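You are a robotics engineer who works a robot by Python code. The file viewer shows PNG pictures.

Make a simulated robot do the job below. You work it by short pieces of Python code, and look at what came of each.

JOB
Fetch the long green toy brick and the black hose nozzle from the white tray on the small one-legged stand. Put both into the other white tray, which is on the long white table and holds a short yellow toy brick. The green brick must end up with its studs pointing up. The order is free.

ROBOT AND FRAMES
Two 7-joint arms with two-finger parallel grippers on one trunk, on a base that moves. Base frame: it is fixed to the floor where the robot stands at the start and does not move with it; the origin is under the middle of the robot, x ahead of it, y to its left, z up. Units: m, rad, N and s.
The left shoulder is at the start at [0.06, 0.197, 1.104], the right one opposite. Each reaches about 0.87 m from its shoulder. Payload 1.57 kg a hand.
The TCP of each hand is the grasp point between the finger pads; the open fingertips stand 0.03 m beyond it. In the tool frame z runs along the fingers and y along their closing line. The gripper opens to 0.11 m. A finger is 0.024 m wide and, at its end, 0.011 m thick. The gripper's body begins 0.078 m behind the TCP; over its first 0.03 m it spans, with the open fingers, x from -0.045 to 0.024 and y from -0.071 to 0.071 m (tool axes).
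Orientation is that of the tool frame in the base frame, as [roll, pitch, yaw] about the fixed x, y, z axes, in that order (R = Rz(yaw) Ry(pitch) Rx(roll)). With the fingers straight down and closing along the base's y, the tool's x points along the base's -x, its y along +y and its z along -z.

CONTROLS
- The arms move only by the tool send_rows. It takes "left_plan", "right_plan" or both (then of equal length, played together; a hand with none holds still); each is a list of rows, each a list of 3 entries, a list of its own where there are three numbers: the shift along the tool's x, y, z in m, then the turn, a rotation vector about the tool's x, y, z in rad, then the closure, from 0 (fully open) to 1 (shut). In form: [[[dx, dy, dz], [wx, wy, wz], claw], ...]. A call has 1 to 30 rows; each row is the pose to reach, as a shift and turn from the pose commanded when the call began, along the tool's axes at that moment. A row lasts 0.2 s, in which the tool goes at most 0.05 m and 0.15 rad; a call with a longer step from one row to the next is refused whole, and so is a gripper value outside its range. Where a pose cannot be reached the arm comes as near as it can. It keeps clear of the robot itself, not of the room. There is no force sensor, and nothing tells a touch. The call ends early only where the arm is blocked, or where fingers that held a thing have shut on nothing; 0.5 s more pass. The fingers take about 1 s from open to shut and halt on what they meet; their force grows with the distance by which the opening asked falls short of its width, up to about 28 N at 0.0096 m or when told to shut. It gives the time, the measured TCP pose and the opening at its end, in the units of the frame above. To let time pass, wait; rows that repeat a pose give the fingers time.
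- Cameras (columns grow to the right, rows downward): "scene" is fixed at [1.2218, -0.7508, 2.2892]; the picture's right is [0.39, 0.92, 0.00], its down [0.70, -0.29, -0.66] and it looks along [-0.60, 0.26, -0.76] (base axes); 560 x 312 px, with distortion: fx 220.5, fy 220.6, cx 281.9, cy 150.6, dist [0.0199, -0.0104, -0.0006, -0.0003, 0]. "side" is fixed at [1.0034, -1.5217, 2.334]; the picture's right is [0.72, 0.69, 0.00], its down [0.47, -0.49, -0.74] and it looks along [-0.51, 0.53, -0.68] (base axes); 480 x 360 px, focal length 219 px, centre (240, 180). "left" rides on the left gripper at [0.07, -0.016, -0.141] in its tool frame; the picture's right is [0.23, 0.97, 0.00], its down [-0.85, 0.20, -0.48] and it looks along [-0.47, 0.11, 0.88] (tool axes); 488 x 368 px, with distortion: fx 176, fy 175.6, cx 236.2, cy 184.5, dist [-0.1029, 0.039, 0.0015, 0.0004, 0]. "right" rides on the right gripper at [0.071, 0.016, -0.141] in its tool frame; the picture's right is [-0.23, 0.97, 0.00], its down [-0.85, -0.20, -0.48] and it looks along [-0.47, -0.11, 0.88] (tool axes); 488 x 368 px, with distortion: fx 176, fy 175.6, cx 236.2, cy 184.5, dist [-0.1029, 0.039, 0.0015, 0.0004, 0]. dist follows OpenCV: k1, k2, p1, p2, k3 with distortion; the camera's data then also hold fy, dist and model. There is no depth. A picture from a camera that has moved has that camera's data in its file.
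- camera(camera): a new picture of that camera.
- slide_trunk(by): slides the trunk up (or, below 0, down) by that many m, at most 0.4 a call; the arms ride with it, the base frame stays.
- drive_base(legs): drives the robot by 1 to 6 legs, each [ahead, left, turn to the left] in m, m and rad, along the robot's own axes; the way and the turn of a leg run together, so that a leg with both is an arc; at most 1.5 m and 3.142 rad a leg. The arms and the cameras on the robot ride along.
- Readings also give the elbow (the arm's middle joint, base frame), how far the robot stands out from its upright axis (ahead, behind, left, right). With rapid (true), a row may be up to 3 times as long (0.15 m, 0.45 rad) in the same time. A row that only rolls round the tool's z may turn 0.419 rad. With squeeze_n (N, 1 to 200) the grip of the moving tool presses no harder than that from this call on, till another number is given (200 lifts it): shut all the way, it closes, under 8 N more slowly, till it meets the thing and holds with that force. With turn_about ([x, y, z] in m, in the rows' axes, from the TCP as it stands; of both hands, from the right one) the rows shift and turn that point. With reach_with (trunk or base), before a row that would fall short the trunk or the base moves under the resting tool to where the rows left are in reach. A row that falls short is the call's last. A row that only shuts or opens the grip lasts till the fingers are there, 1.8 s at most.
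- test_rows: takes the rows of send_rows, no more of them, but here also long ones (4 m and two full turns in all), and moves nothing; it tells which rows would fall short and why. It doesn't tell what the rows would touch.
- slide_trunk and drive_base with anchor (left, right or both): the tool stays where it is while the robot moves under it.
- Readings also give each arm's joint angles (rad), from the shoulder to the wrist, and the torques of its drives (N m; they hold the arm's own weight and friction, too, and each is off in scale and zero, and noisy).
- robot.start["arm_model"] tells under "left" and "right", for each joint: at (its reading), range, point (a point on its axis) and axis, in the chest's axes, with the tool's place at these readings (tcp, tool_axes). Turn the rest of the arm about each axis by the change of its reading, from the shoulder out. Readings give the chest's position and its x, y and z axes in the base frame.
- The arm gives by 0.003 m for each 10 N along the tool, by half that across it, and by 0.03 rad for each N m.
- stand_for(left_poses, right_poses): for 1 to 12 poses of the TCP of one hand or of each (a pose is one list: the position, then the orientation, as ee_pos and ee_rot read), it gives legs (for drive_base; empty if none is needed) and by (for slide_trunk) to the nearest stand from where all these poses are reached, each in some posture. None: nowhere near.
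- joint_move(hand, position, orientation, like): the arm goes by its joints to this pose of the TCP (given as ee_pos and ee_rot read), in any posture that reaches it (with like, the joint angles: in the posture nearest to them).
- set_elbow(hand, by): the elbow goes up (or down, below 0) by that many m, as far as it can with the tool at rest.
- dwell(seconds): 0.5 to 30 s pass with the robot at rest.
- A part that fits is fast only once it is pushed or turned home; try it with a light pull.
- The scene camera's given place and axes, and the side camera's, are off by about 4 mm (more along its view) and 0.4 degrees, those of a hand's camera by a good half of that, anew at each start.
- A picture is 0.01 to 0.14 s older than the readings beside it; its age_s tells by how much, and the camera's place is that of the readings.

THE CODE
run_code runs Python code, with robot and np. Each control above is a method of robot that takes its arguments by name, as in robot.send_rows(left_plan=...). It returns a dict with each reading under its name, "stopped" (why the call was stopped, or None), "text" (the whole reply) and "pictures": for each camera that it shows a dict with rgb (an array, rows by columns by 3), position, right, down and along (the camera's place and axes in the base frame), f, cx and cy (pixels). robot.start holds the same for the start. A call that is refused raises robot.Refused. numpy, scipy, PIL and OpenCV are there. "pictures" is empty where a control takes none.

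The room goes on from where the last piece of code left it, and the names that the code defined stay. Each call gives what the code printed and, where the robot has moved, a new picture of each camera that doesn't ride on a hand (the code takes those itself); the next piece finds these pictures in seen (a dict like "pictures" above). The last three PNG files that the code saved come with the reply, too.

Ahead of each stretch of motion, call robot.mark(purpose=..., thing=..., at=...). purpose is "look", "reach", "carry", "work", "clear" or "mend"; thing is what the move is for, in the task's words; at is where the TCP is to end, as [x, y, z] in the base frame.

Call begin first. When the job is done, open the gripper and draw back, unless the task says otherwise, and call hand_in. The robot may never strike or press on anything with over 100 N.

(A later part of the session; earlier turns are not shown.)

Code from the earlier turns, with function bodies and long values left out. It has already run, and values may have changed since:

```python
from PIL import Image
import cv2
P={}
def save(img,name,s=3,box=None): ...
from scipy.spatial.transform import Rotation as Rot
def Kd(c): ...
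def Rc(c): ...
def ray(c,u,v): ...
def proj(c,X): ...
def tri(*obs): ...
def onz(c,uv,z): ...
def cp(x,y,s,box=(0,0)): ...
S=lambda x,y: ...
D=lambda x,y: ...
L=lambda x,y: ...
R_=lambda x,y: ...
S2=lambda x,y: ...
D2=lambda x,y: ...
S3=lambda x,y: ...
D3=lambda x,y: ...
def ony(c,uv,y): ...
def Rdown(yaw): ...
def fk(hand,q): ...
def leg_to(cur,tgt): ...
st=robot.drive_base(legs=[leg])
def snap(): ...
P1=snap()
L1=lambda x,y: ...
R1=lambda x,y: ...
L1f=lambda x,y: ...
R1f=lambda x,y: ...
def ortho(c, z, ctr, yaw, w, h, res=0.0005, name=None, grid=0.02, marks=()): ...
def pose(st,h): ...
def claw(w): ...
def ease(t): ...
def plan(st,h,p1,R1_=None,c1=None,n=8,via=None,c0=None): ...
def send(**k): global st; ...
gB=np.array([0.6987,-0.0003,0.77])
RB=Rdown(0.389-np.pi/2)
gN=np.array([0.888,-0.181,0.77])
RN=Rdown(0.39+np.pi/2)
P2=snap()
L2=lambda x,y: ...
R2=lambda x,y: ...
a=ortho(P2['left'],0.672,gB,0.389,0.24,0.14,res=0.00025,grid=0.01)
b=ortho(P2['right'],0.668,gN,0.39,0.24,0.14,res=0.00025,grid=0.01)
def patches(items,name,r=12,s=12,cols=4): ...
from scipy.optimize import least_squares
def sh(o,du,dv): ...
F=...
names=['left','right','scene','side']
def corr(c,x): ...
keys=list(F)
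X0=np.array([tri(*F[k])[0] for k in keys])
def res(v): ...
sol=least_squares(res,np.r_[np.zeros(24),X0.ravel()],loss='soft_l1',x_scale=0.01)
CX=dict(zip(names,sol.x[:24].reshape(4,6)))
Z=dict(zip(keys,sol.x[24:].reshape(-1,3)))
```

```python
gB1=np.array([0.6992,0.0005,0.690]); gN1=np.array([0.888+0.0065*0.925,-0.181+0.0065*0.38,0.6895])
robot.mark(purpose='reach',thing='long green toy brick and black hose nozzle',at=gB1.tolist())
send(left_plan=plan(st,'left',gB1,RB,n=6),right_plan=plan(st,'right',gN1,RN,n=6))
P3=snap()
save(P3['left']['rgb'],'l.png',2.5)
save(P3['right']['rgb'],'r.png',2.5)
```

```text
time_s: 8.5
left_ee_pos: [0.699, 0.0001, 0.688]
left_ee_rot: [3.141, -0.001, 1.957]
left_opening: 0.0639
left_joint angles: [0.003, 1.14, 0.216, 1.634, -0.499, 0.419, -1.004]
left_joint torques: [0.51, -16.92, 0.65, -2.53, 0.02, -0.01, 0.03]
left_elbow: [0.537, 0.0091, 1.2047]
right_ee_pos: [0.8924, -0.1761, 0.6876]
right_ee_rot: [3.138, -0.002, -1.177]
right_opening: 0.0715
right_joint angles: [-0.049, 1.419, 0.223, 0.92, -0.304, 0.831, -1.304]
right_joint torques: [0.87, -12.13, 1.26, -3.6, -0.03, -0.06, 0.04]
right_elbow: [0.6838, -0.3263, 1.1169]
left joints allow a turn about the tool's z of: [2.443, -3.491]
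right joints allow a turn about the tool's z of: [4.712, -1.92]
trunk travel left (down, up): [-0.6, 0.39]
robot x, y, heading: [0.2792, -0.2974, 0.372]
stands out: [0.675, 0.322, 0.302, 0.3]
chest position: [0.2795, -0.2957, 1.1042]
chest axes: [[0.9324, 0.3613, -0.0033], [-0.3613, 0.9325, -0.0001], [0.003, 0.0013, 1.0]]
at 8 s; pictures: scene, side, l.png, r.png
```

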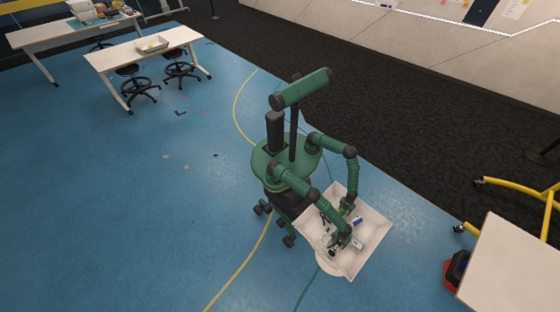

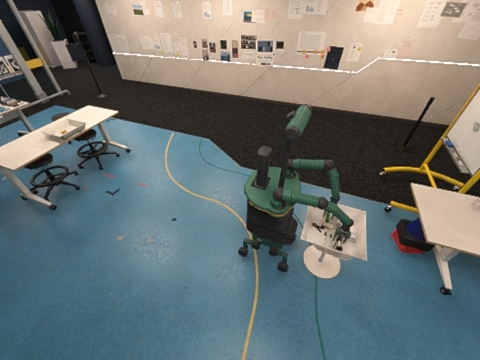

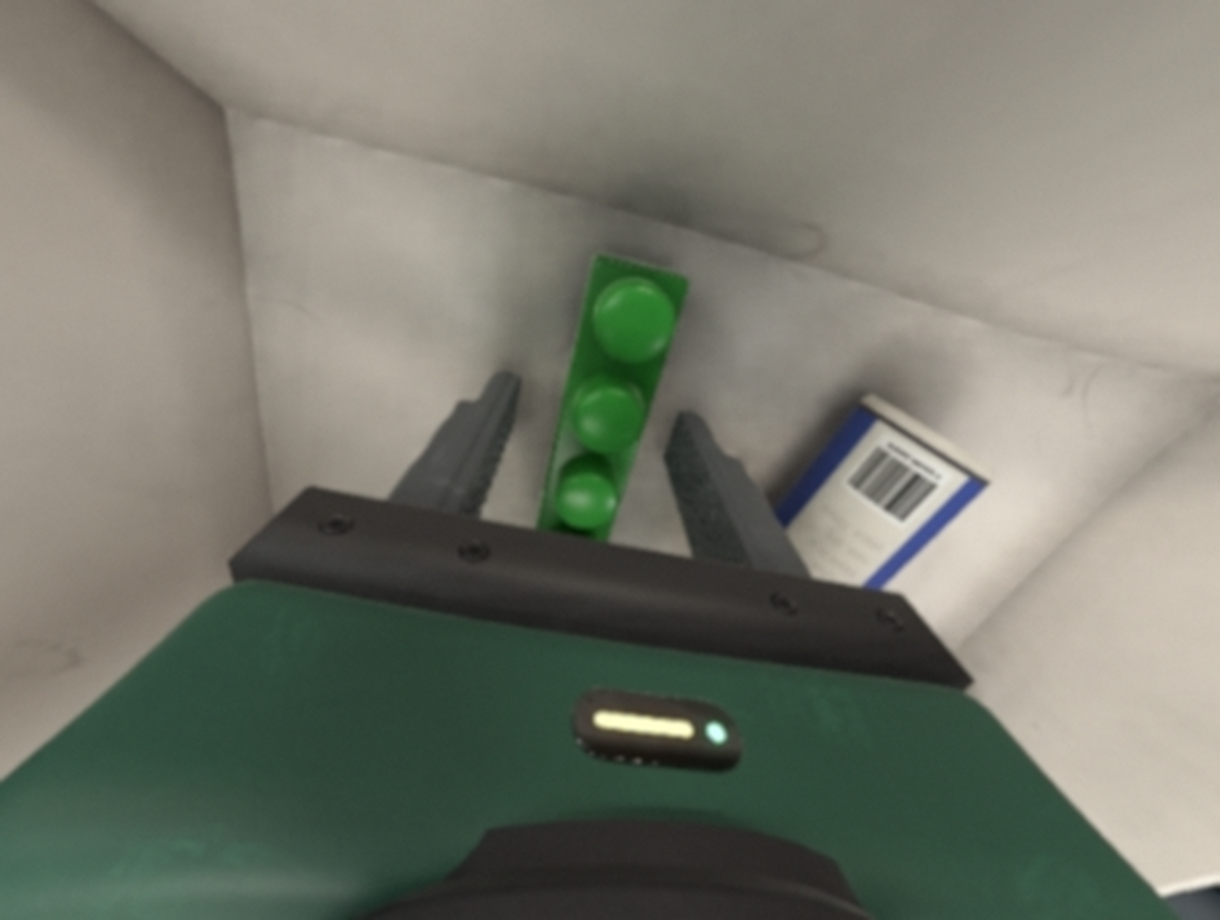

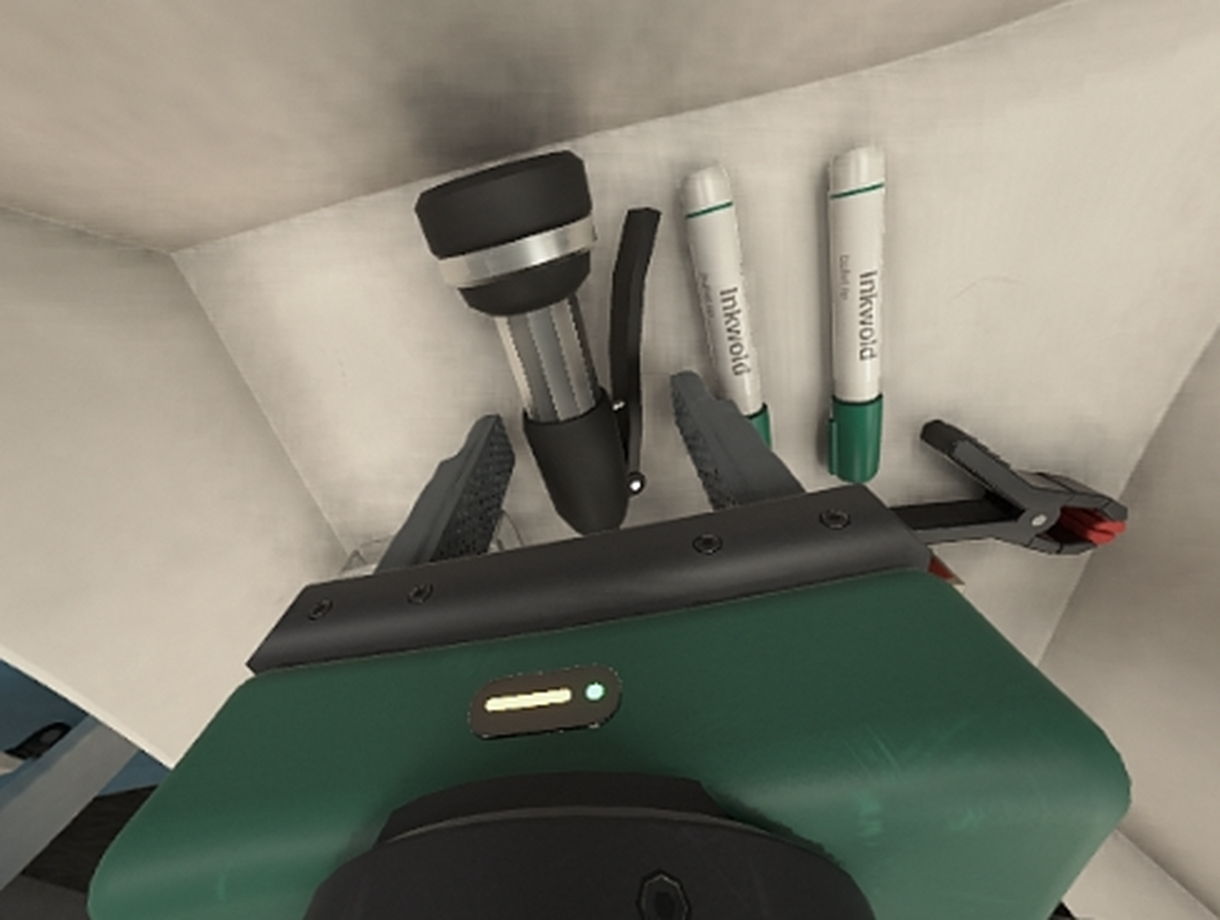

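```python
for n in P3: P3[n]['name']=n
L3=lambda x,y:(P3['left'],cp(x,y,2.5))
R3=lambda x,y:(P3['right'],cp(x,y,2.5))
F['fNL'].append(L3(225,107));F['fFR'].append(R3(170,252));F['s4'].append(L3(634,320));F['s3'].append(L3(609,419));F['s2'].append(L3(587,503))
F['riv'].append(R3(1039,520));F['r2'].append(R3(636,485));F['lt'].append(R3(645,209));F['bar'].append(L3(893,483))
F['pr1']=[R2(757,208),R3(857,190)];F['pr2']=[R2(657,222),R3(710,210)];F['r1']=[R2(601,358),R3(617,405)]
F['bc1']=[L2(598,245),L3(595,253)];F['bc2']=[L2(656,260),L3(690,278)]
keys=list(F);X0=np.array([tri(*F[k])[0] for k in keys])
sol=least_squares(res,np.r_[np.zeros(24),X0.ravel()],loss='soft_l1',x_scale=0.01)
CX=dict(zip(names,sol.x[:24].reshape(4,6)));print(CX,sol.cost,len(sol.fun))
Z=dict(zip(keys,sol.x[24:].reshape(-1,3)))
for k in ['fNL','s2','s3','bc1','bc2','r1','r2','lt','pr1','pr2']: print(k,Z[k])
```

```text
{'left': array([ 0.002 ,  0.0002, -0.003 , -0.0009,  0.0002,  0.0029]), 'right': array([-0.0047, -0.0001,  0.0021,  0.0013, -0.0011, -0.0055]), 'scene': array([-0.0035,  0.0015, -0.0016,  0.0008,  0.0003, -0.001 ]), 'side': array([ 0.0006, -0.0004,  0.0001,  0.0003, -0.0004,  0.0007])} 32.83752926176143 264
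fNL [0.5369 0.0199 0.6545]
s2 [ 0.7053 -0.015   0.6926]
s3 [0.6925 0.0155 0.6919]
bc1 [0.6614 0.0519 0.6279]
bc2 [0.6906 0.0653 0.667 ]
r1 [ 0.8834 -0.1892  0.6677]
r2 [ 0.8694 -0.1564  0.6719]
lt [ 0.8867 -0.26    0.6608]
pr1 [ 0.8143 -0.2802  0.6584]
pr2 [ 0.8651 -0.2637  0.6628]
at 8 s; pictures: none, as the robot has not moved
```

```python
send(left_plan=[[[0,0,0],[0,0,0],1.0]],right_plan=[[[0,0,0],[0,0,0],1.0]],squeeze_n=25)
P4=snap();stG=st
save(P4['left']['rgb'],'l.png',2.5)
save(P4['right']['rgb'],'r.png',2.5)
```

```text
time_s: 9.8
left_ee_pos: [0.6974, 0.0016, 0.6873]
left_ee_rot: [-3.14, 0.004, 1.957]
left_opening: 0.0305
left_joint angles: [0.009, 1.141, 0.22, 1.635, -0.499, 0.417, -1.009]
left_joint torques: [1.21, -15.81, 1.26, -3.24, -0.01, 0.04, -0.02]
left_elbow: [0.538, 0.0131, 1.2036]
right_ee_pos: [0.8929, -0.1762, 0.6875]
right_ee_rot: [3.136, -0.002, -1.177]
right_opening: 0.0449
right_joint angles: [-0.049, 1.422, 0.225, 0.909, -0.302, 0.84, -1.306]
right_joint torques: [1.0, -12.02, 1.38, -3.92, 0.01, -0.02, -0.1]
right_elbow: [0.6827, -0.3207, 1.1164]
left joints allow a turn about the tool's z of: [2.443, -3.491]
right joints allow a turn about the tool's z of: [4.712, -1.92]
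trunk travel left (down, up): [-0.6, 0.39]
robot x, y, heading: [0.2791, -0.2974, 0.372]
stands out: [0.675, 0.322, 0.302, 0.3]
chest position: [0.2796, -0.2958, 1.1041]
chest axes: [[0.9324, 0.3613, -0.0034], [-0.3613, 0.9324, 0.0], [0.0032, 0.0012, 1.0]]
at 10 s; pictures: scene, side, l.png, r.png
```

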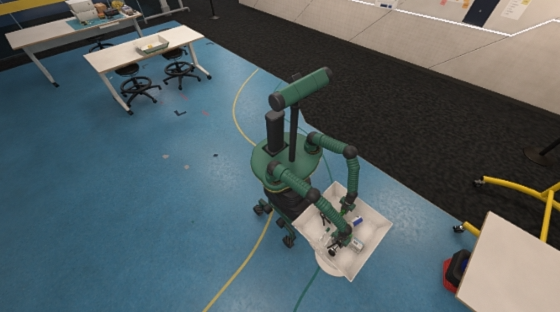

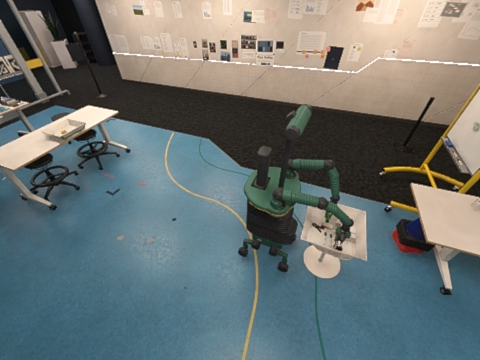

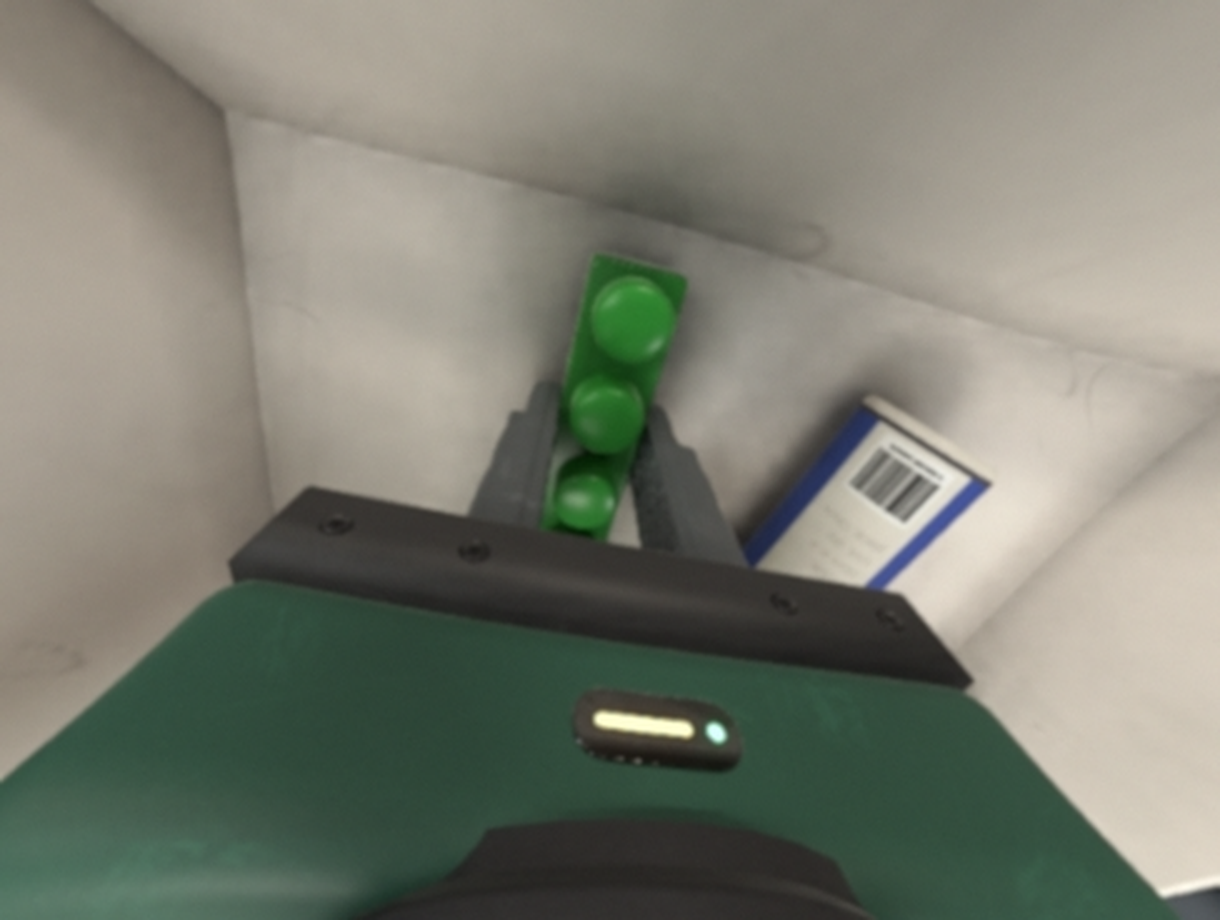

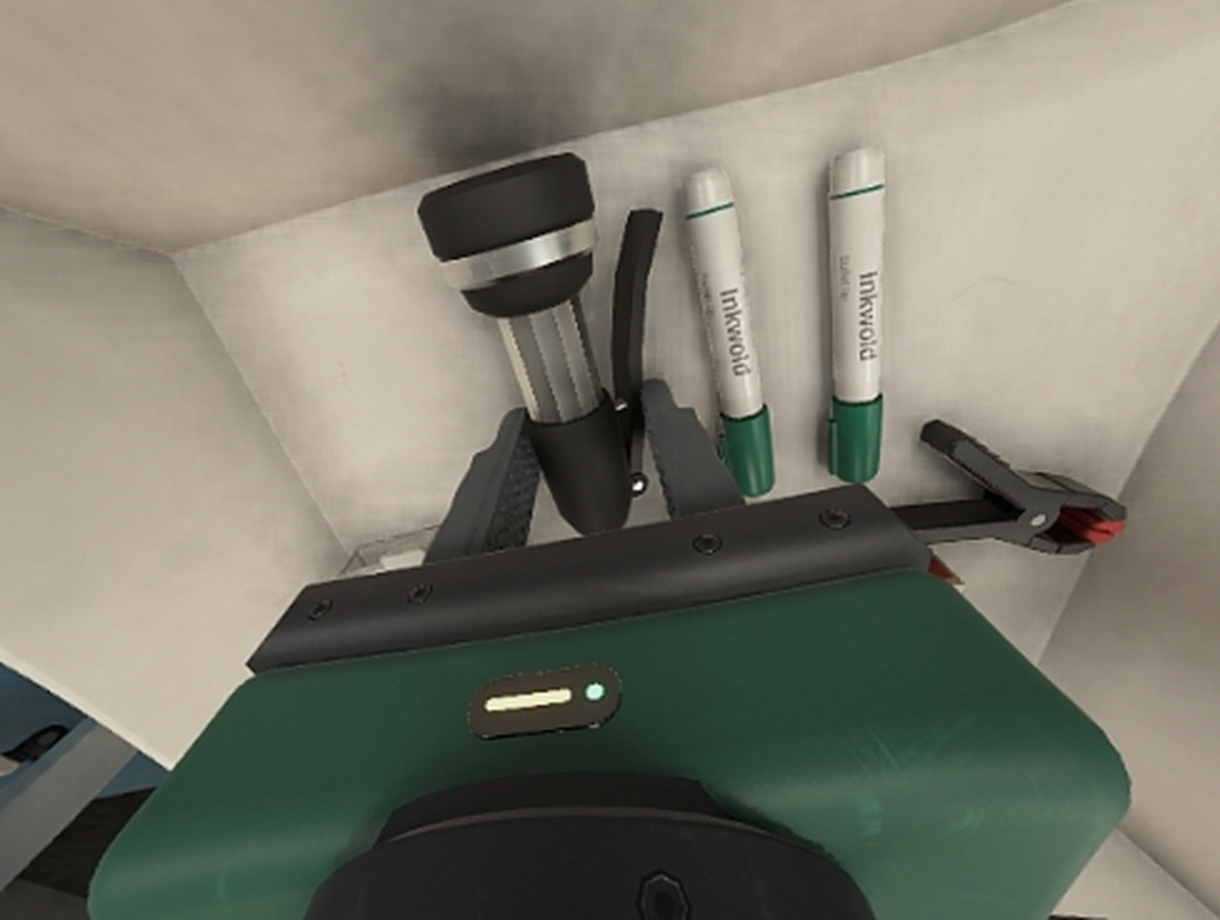

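```python
pl=pose(st,'left')[0];pr=pose(st,'right')[0]
robot.mark(purpose='carry',thing='long green toy brick and black hose nozzle',at=(pl+[0,0,0.05]).tolist())
send(left_plan=plan(st,'left',pl+[0,0,0.05],n=4),right_plan=plan(st,'right',pr+[0,0,0.05],n=4),squeeze_n=200)
P5=snap()
save(P5['left']['rgb'],'l.png',2.5)
save(P5['right']['rgb'],'r.png',2.5)
```

```text
time_s: 11.1
left_ee_pos: [0.6992, 0.0011, 0.7384]
left_ee_rot: [-3.14, 0.004, 1.957]
left_opening: 0.0305
left_joint angles: [0.04, 1.004, 0.262, 1.71, -0.476, 0.487, -1.023]
left_joint torques: [0.95, -15.87, 1.11, -3.07, 0.06, 0.03, 0.08]
left_elbow: [0.5202, 0.0118, 1.2429]
right_ee_pos: [0.8945, -0.1792, 0.7394]
right_ee_rot: [3.134, 0.0, -1.177]
right_opening: 0.0452
right_joint angles: [-0.033, 1.283, 0.234, 1.025, -0.295, 0.867, -1.3]
right_joint torques: [0.74, -11.81, 1.89, -4.2, -0.01, 0.14, -0.07]
right_elbow: [0.6837, -0.3292, 1.1605]
left joints allow a turn about the tool's z of: [2.443, -3.491]
right joints allow a turn about the tool's z of: [4.712, -1.92]
trunk travel left (down, up): [-0.6, 0.39]
robot x, y, heading: [0.2792, -0.2974, 0.372]
stands out: [0.675, 0.322, 0.302, 0.3]
chest position: [0.2796, -0.2957, 1.1041]
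chest axes: [[0.9325, 0.3613, -0.0034], [-0.3613, 0.9325, -0.0001], [0.0031, 0.0013, 1.0]]
at 11 s; pictures: scene, side, l.png, r.png
```

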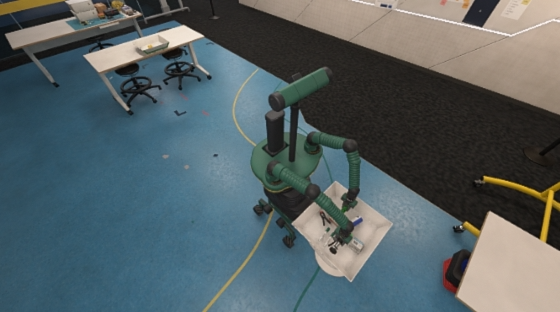

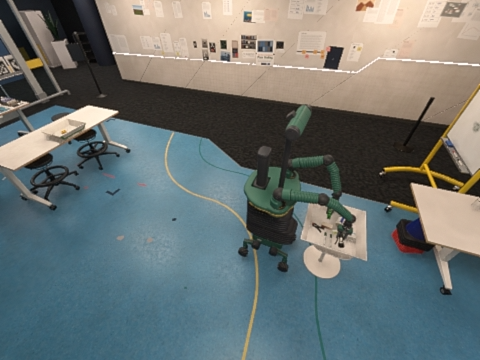

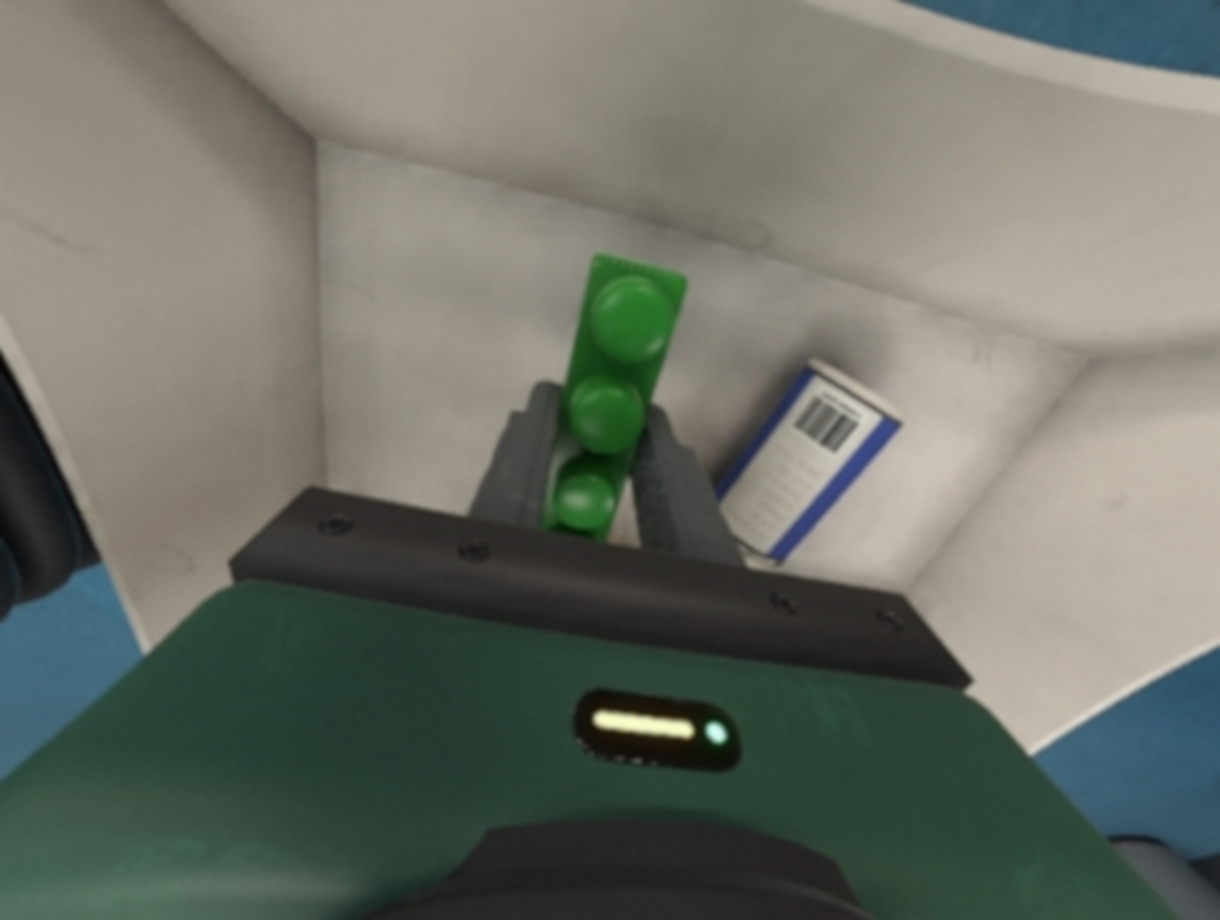

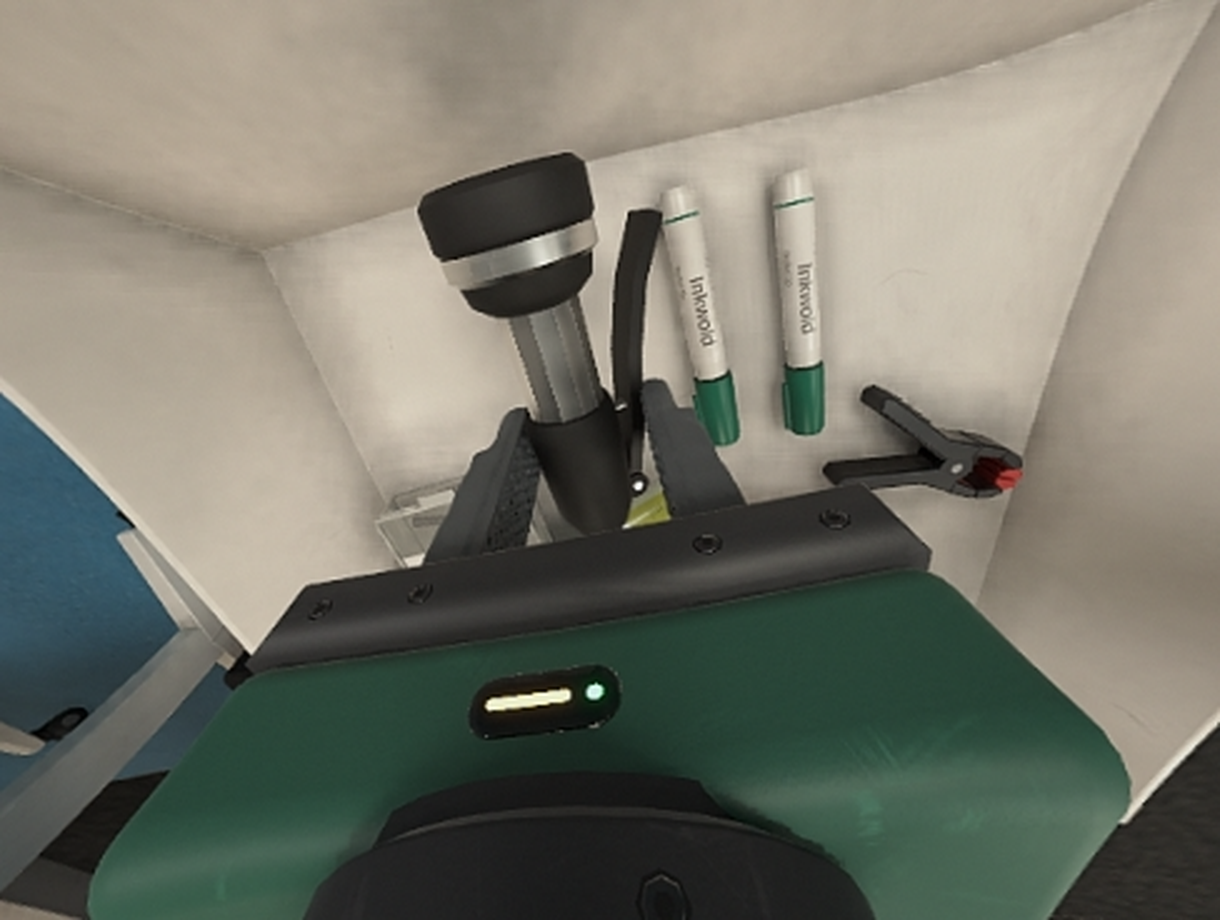

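```python
def avg(n,k=6):
    cs=[robot.camera(camera=n)['pictures'][n] for _ in range(k)]
    c=dict(cs[0]);c['rgb']=np.mean([x['rgb'] for x in cs],0).round().astype(np.uint8);c['name']=n;return corr(c,CX[n])
TC=np.mean([Z[k] for k in ('t1','t2','t3','t4')],0);print(TC,Z['tc1'],Z['tc2'],Z['y'])
sc,sd=avg('scene'),avg('side')
a=ortho(sc,0.755,TC,-2.742,0.6,0.7,res=0.001,grid=0.05);b=ortho(sd,0.755,TC,-2.742,0.6,0.7,res=0.001,grid=0.05)
Image.fromarray(np.hstack([a,b])).save('a.png')
```

```text
[-2.6661 -1.2305  0.825 ] [-2.1758 -1.9132  0.748 ] [-2.7963 -0.4409  0.748 ] [-2.6552 -1.2647  0.7773]
at 11 s; pictures: a.png
```

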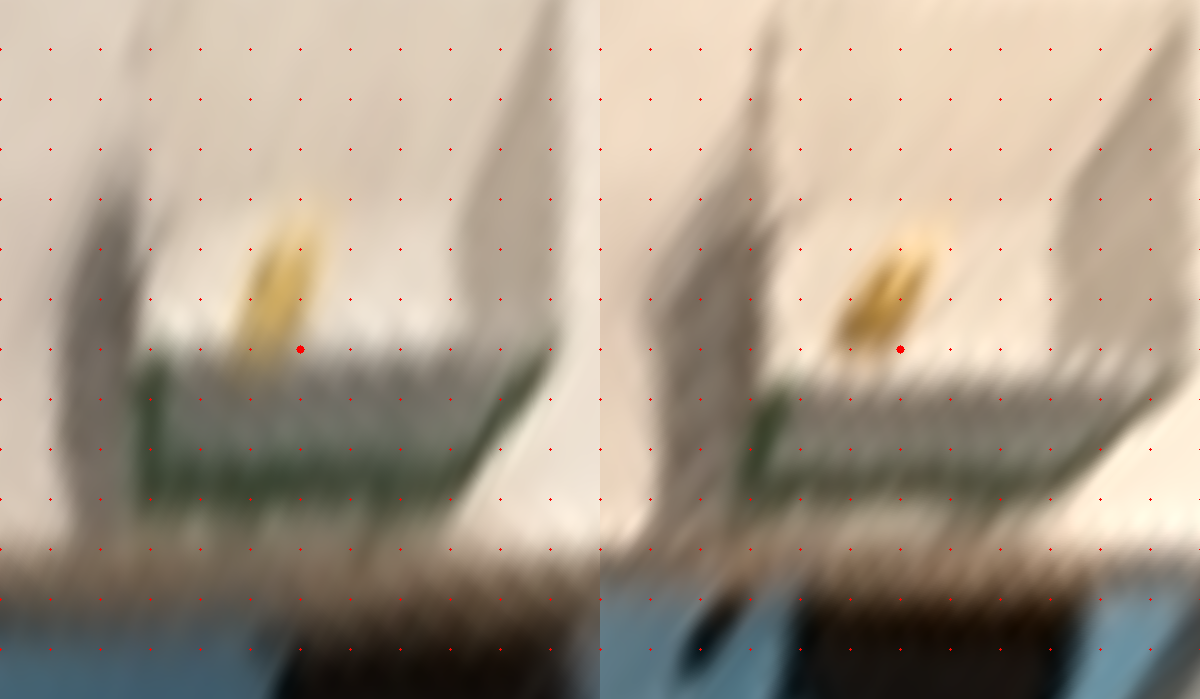

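```python
def rob(st,a,l,z):
    x,y,h=st['robot x, y, heading'];return np.array([x+a*np.cos(h)-l*np.sin(h),y+a*np.sin(h)+l*np.cos(h),z])
h0=0.370
cl=rob(st,0.49,0.15,0.95);cr=rob(st,0.52,-0.14,0.95)
pl=pose(st,'left')[0];pr=pose(st,'right')[0]
lp=plan(st,'left',cl,Rdown(h0-np.pi/2),n=15,via=pl+[0,0,0.13]);rp=plan(st,'right',cr,Rdown(h0),n=15,via=pr+[0,0,0.17])
t=robot.test_rows(left_plan=lp,right_plan=rp)['text'];print(t)
if t.startswith('every'):
    robot.mark(purpose='carry',thing='long green toy brick and black hose nozzle',at=cl.tolist())
    send(left_plan=lp,right_plan=rp)
    P6=snap()
    save(P6['left']['rgb'],'l.png',2)
    save(P6['right']['rgb'],'r.png',2)
    save(P6['scene']['rgb'],'s.png',2.5)
```

```text
every row is in reach
time_s: 14.5
left_ee_pos: [0.6808, 0.0194, 0.9498]
left_ee_rot: [3.141, 0.005, 1.94]
left_opening: 0.0305
left_joint angles: [0.26, 0.508, 0.471, 1.801, -0.283, 0.895, -1.236]
left_joint torques: [0.12, -12.5, 0.6, -4.93, -0.01, -0.15, -0.01]
left_elbow: [0.4151, -0.0019, 1.362]
right_ee_pos: [0.8127, -0.2387, 0.9494]
right_ee_rot: [-3.14, 0.008, -2.778]
right_opening: 0.0443
right_joint angles: [-0.187, 0.543, -0.08, 1.676, 0.051, 0.915, 0.091]
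right_joint torques: [0.91, -8.59, -0.22, -4.51, -0.01, 0.11, -0.09]
right_elbow: [0.5663, -0.3586, 1.348]
left joints allow a turn about the tool's z of: [2.269, -4.712]
right joints allow a turn about the tool's z of: [2.094, -3.84]
trunk travel left (down, up): [-0.6, 0.39]
robot x, y, heading: [0.2791, -0.2975, 0.372]
stands out: [0.565, 0.323, 0.302, 0.3]
chest position: [0.2782, -0.2953, 1.1037]
chest axes: [[0.9324, 0.3613, -0.0026], [-0.3613, 0.9325, -0.0002], [0.0024, 0.0011, 1.0]]
at 14 s; pictures: scene, side, l.png, r.png, s.png
```

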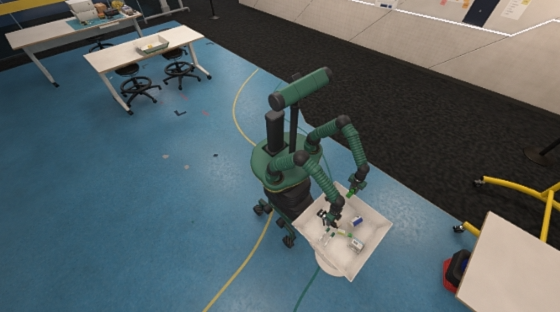

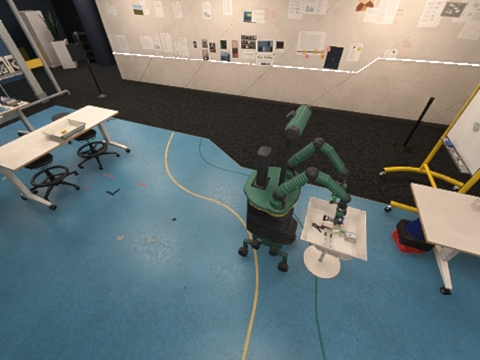

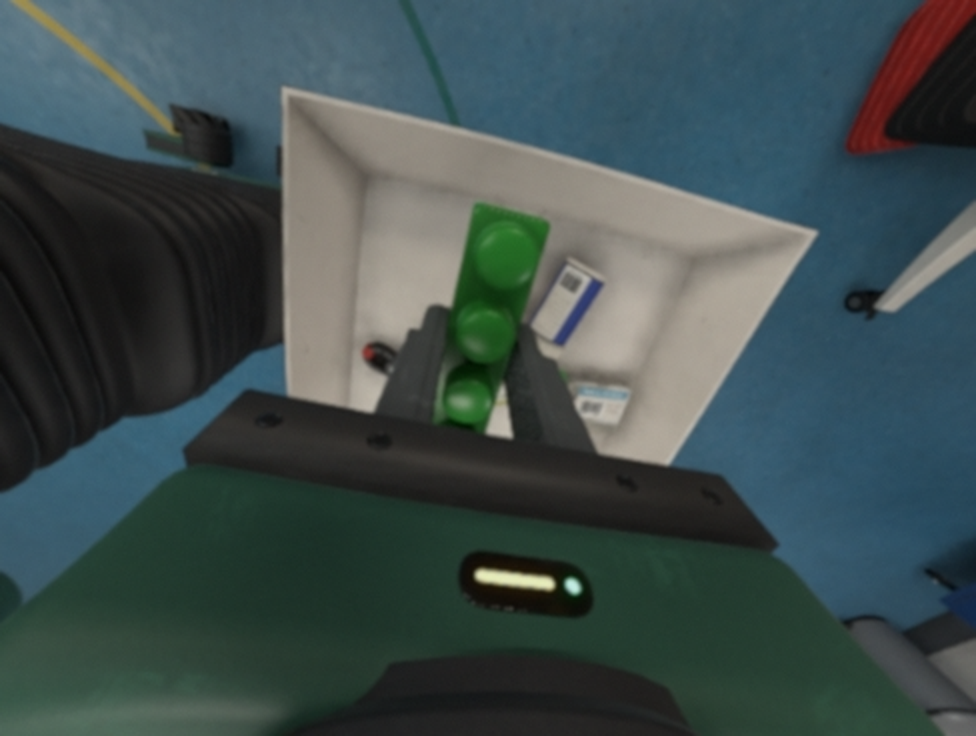

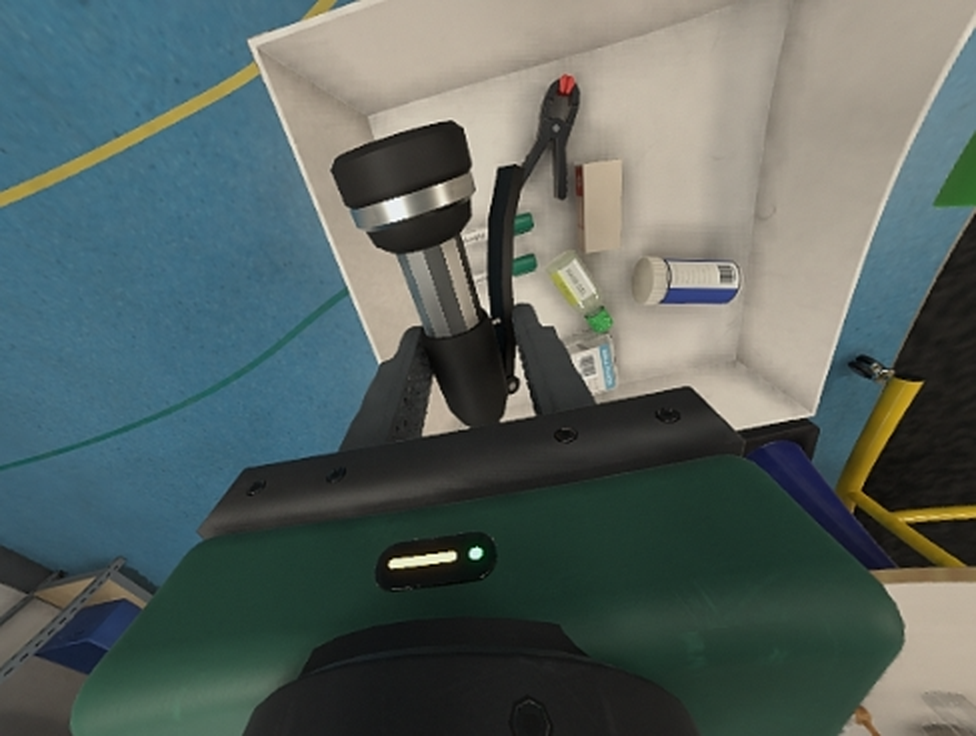

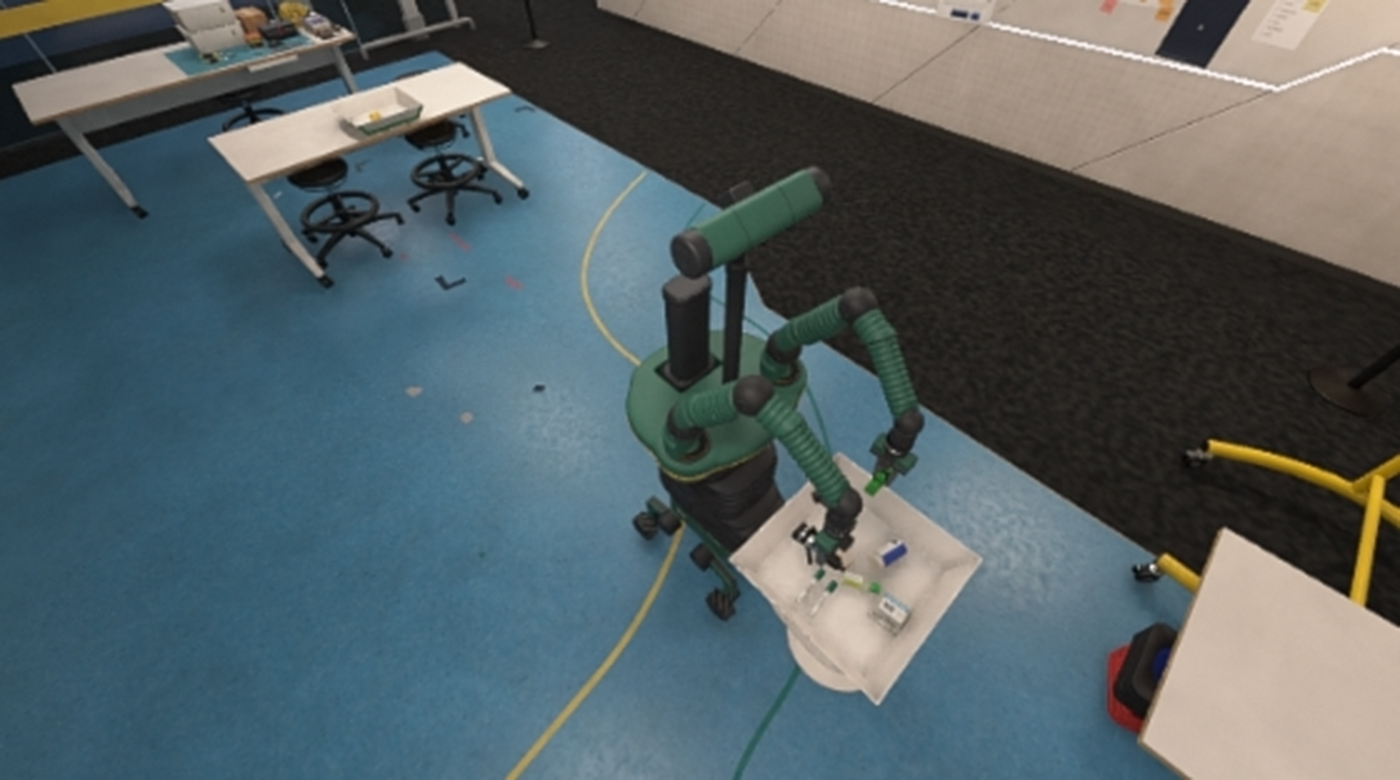

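```python
import time
r=robot.camera(camera='right');print(r['text'])
ims=[P4['right']['rgb'],P5['right']['rgb'],P6['right']['rgb'],r['pictures']['right']['rgb']]
t=[cv2.resize(i[50:225,160:300],None,fx=4,fy=4,interpolation=cv2.INTER_CUBIC) for i in ims]
t=[(255*(x/255.)**0.6).astype(np.uint8) for x in t]
Image.fromarray(np.vstack([np.hstack(t[:2]),np.hstack(t[2:])])).save('a.png')
g=[cv2.cvtColor(cv2.resize(i[50:225,160:300],None,fx=6,fy=6,interpolation=cv2.INTER_CUBIC),cv2.COLOR_RGB2GRAY) for i in ims]
Image.fromarray(np.dstack([g[0],g[3],g[3]])).save('b.png')
```

```text
taken
at 14 s; pictures: a.png, b.png
```

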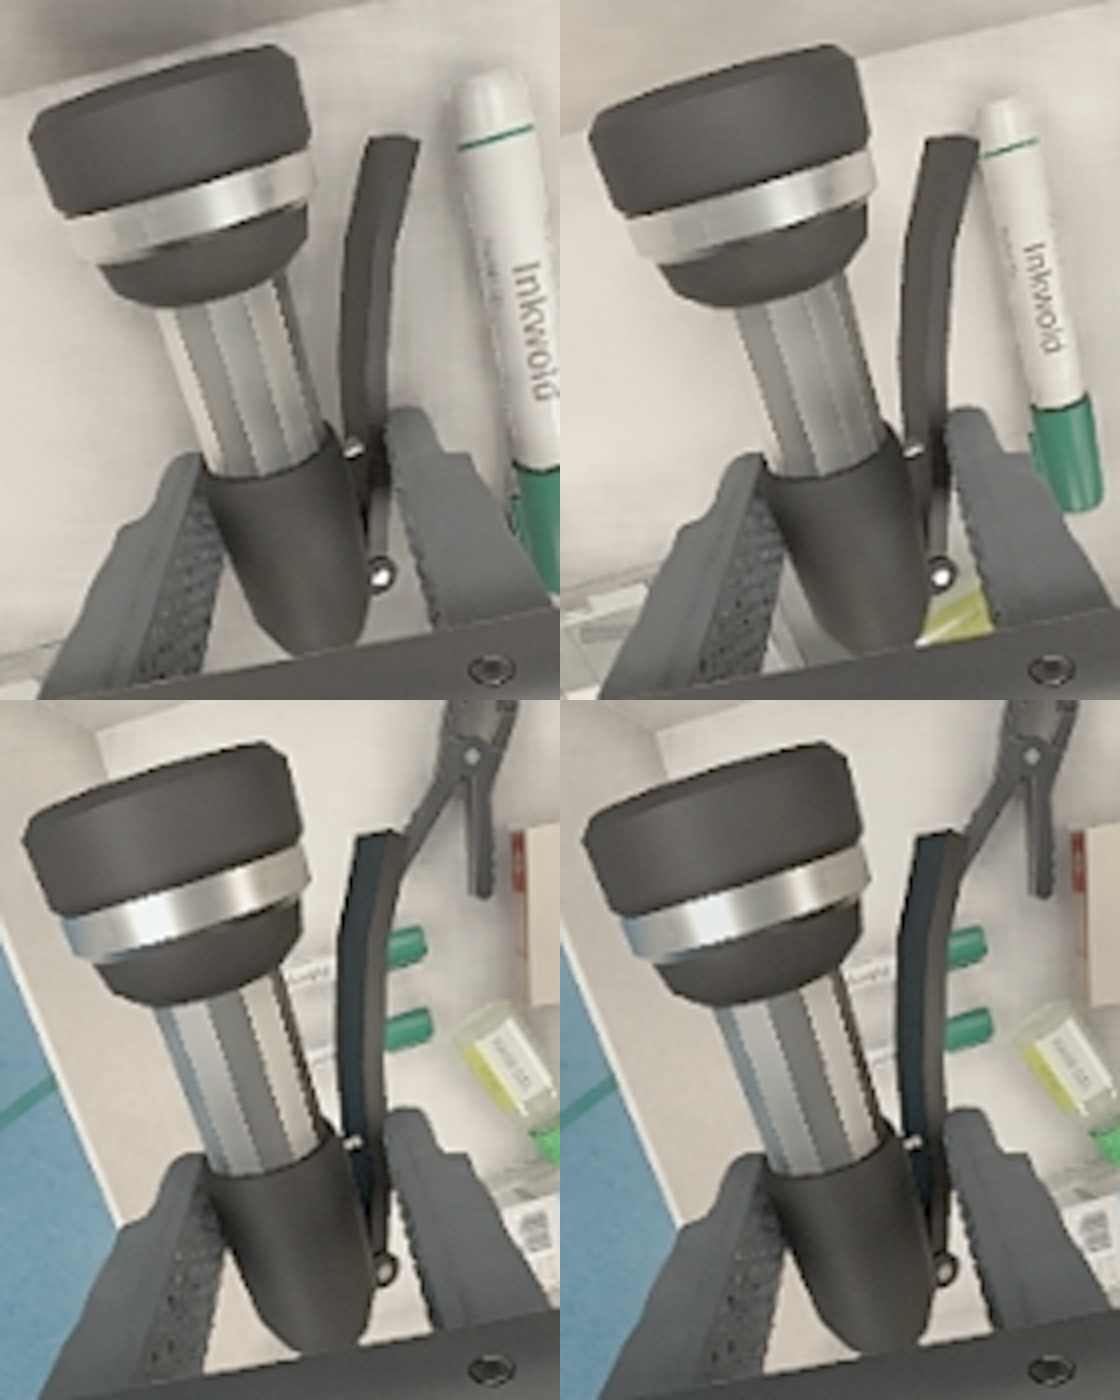

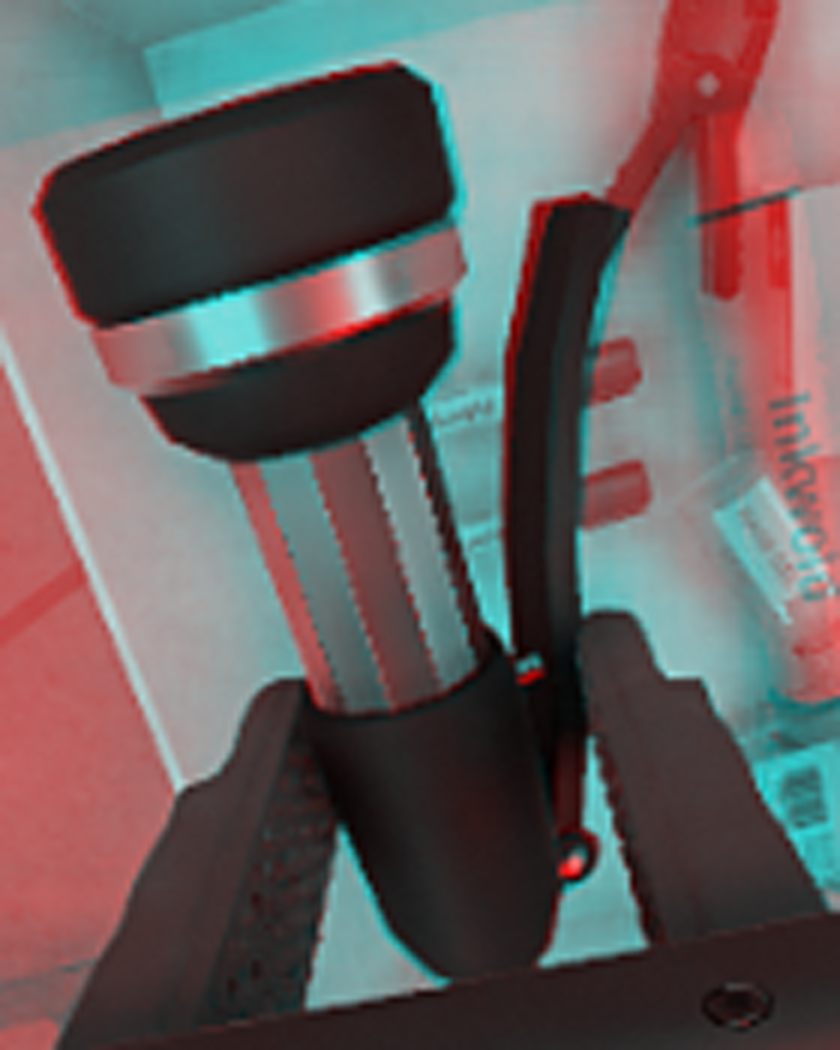

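```python
r0=robot.camera(camera='right')
time.sleep(2.2)
r=robot.camera(camera='right');print({k:v for k,v in r.items() if k!='pictures'})
g=[cv2.cvtColor(cv2.resize(i[50:225,160:300],None,fx=6,fy=6,interpolation=cv2.INTER_CUBIC),cv2.COLOR_RGB2GRAY) for i in (P6['right']['rgb'],r['pictures']['right']['rgb'])]
Image.fromarray(np.dstack([g[0],g[1],g[1]])).save('b.png')
```

```text
{'stopped': None, 'text': 'taken', 'taken': ''}
at 14 s; pictures: b.png
```

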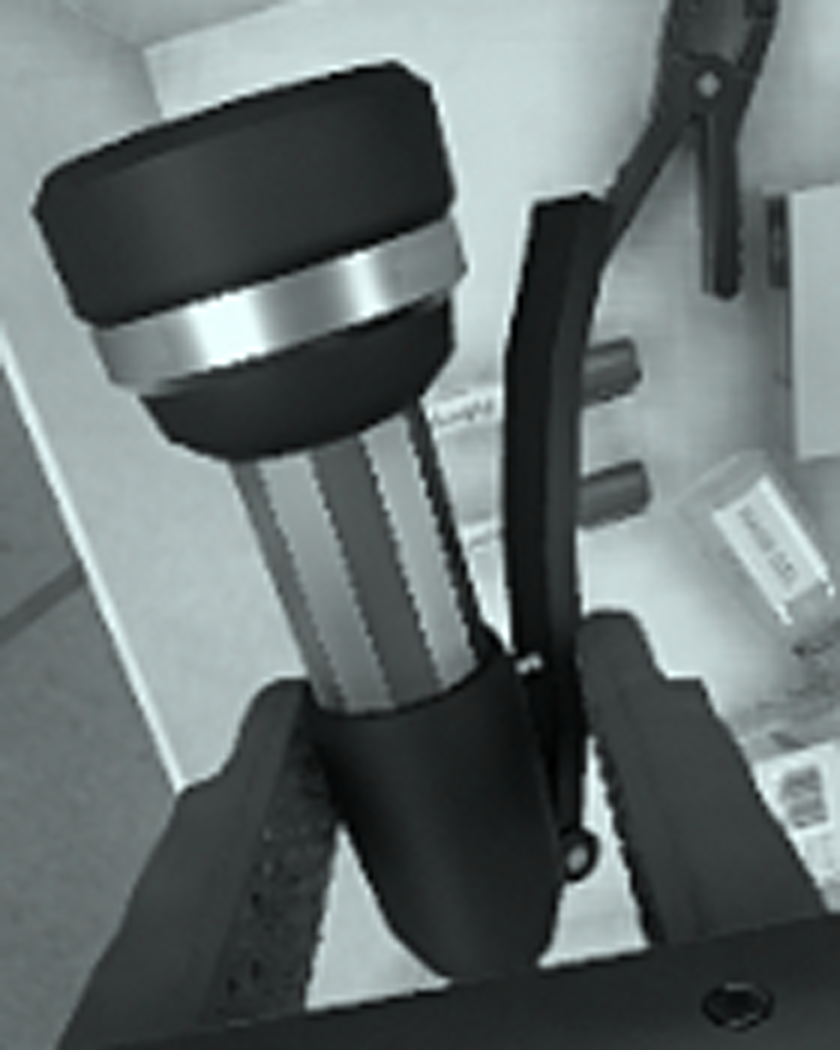

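```python
st=robot.dwell(seconds=2);print(st['time_s'],st['right_opening'])
r=robot.camera(camera='right')
g=[cv2.cvtColor(cv2.resize(i[50:225,160:300],None,fx=6,fy=6,interpolation=cv2.INTER_CUBIC),cv2.COLOR_RGB2GRAY) for i in (P6['right']['rgb'],r['pictures']['right']['rgb'])]
Image.fromarray(np.dstack([g[0],g[1],g[1]])).save('b.png')
```

```text
16.5 0.0443
at 16 s; pictures: scene, side, b.png
```

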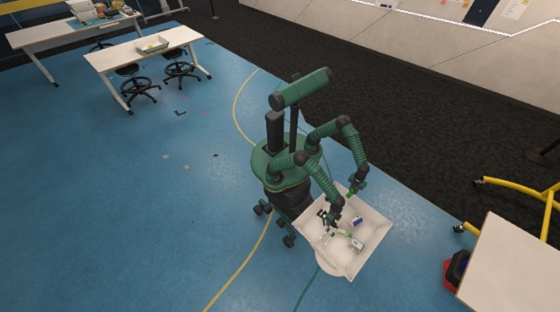

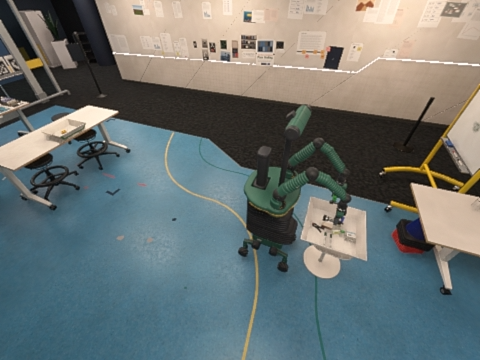

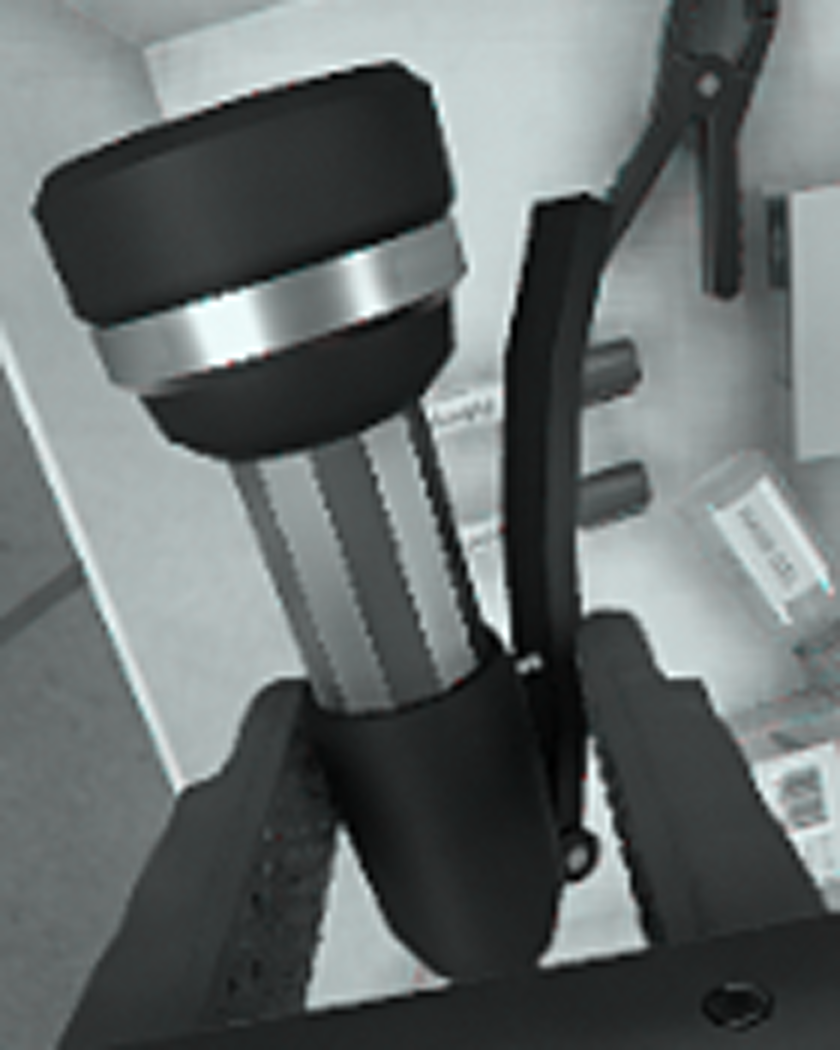

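```python
cur=list(st['robot x, y, heading']);goal=[-2.126,-1.002,-2.742]
w1=[-0.37,-0.45,(cur[2]+goal[2])/2];w2=[-1.021,-0.535,goal[2]]
legs=[leg_to(cur,w1),leg_to(w1,w2)];print(legs)
robot.mark(purpose='carry',thing='long green toy brick and black hose nozzle',at=rob({'robot x, y, heading':goal},0.49,0.15,0.95).tolist())
st=robot.drive_base(legs=legs);print(st['text'])
P7=snap()
save(P7['left']['rgb'],'l.png',2.5)
save(P7['right']['rgb'],'r.png',2.5)
```

```text
[[-0.5940836678903186, -0.4399266953138967, -1.557], [0.36325591289778425, -0.6307225271362755, -1.557]]
time_s: 24.8
left_ee_pos: [-1.3875, -0.8837, 0.949]
left_ee_rot: [3.138, 0.001, -1.143]
left_opening: 0.0305
left_joint angles: [0.258, 0.504, 0.469, 1.806, -0.284, 0.892, -1.232]
left_joint torques: [0.46, -12.71, 0.81, -5.11, -0.07, 0.03, 0.03]
left_elbow: [-1.1196, -0.8502, 1.3588]
right_ee_pos: [-1.5332, -0.6333, 0.9485]
right_ee_rot: [-3.14, 0.007, 0.429]
right_opening: 0.0446
right_joint angles: [-0.185, 0.545, -0.08, 1.674, 0.049, 0.915, 0.089]
right_joint torques: [0.67, -8.57, -0.06, -4.32, 0.06, 0.13, -0.03]
right_elbow: [-1.2959, -0.4972, 1.3531]
trunk travel left (down, up): [-0.599, 0.391]
robot x, y, heading: [-1.005, -0.5438, -2.712]
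stands out: [0.565, 0.307, 0.306, 0.29]
chest position: [-1.0057, -0.5453, 1.1039]
chest axes: [[-0.9083, -0.4184, -0.003], [0.4184, -0.9083, 0.0002], [-0.0028, -0.0011, 1.0]]
cut short: leg 1, 2
at 25 s; pictures: scene, side, l.png, r.png
```

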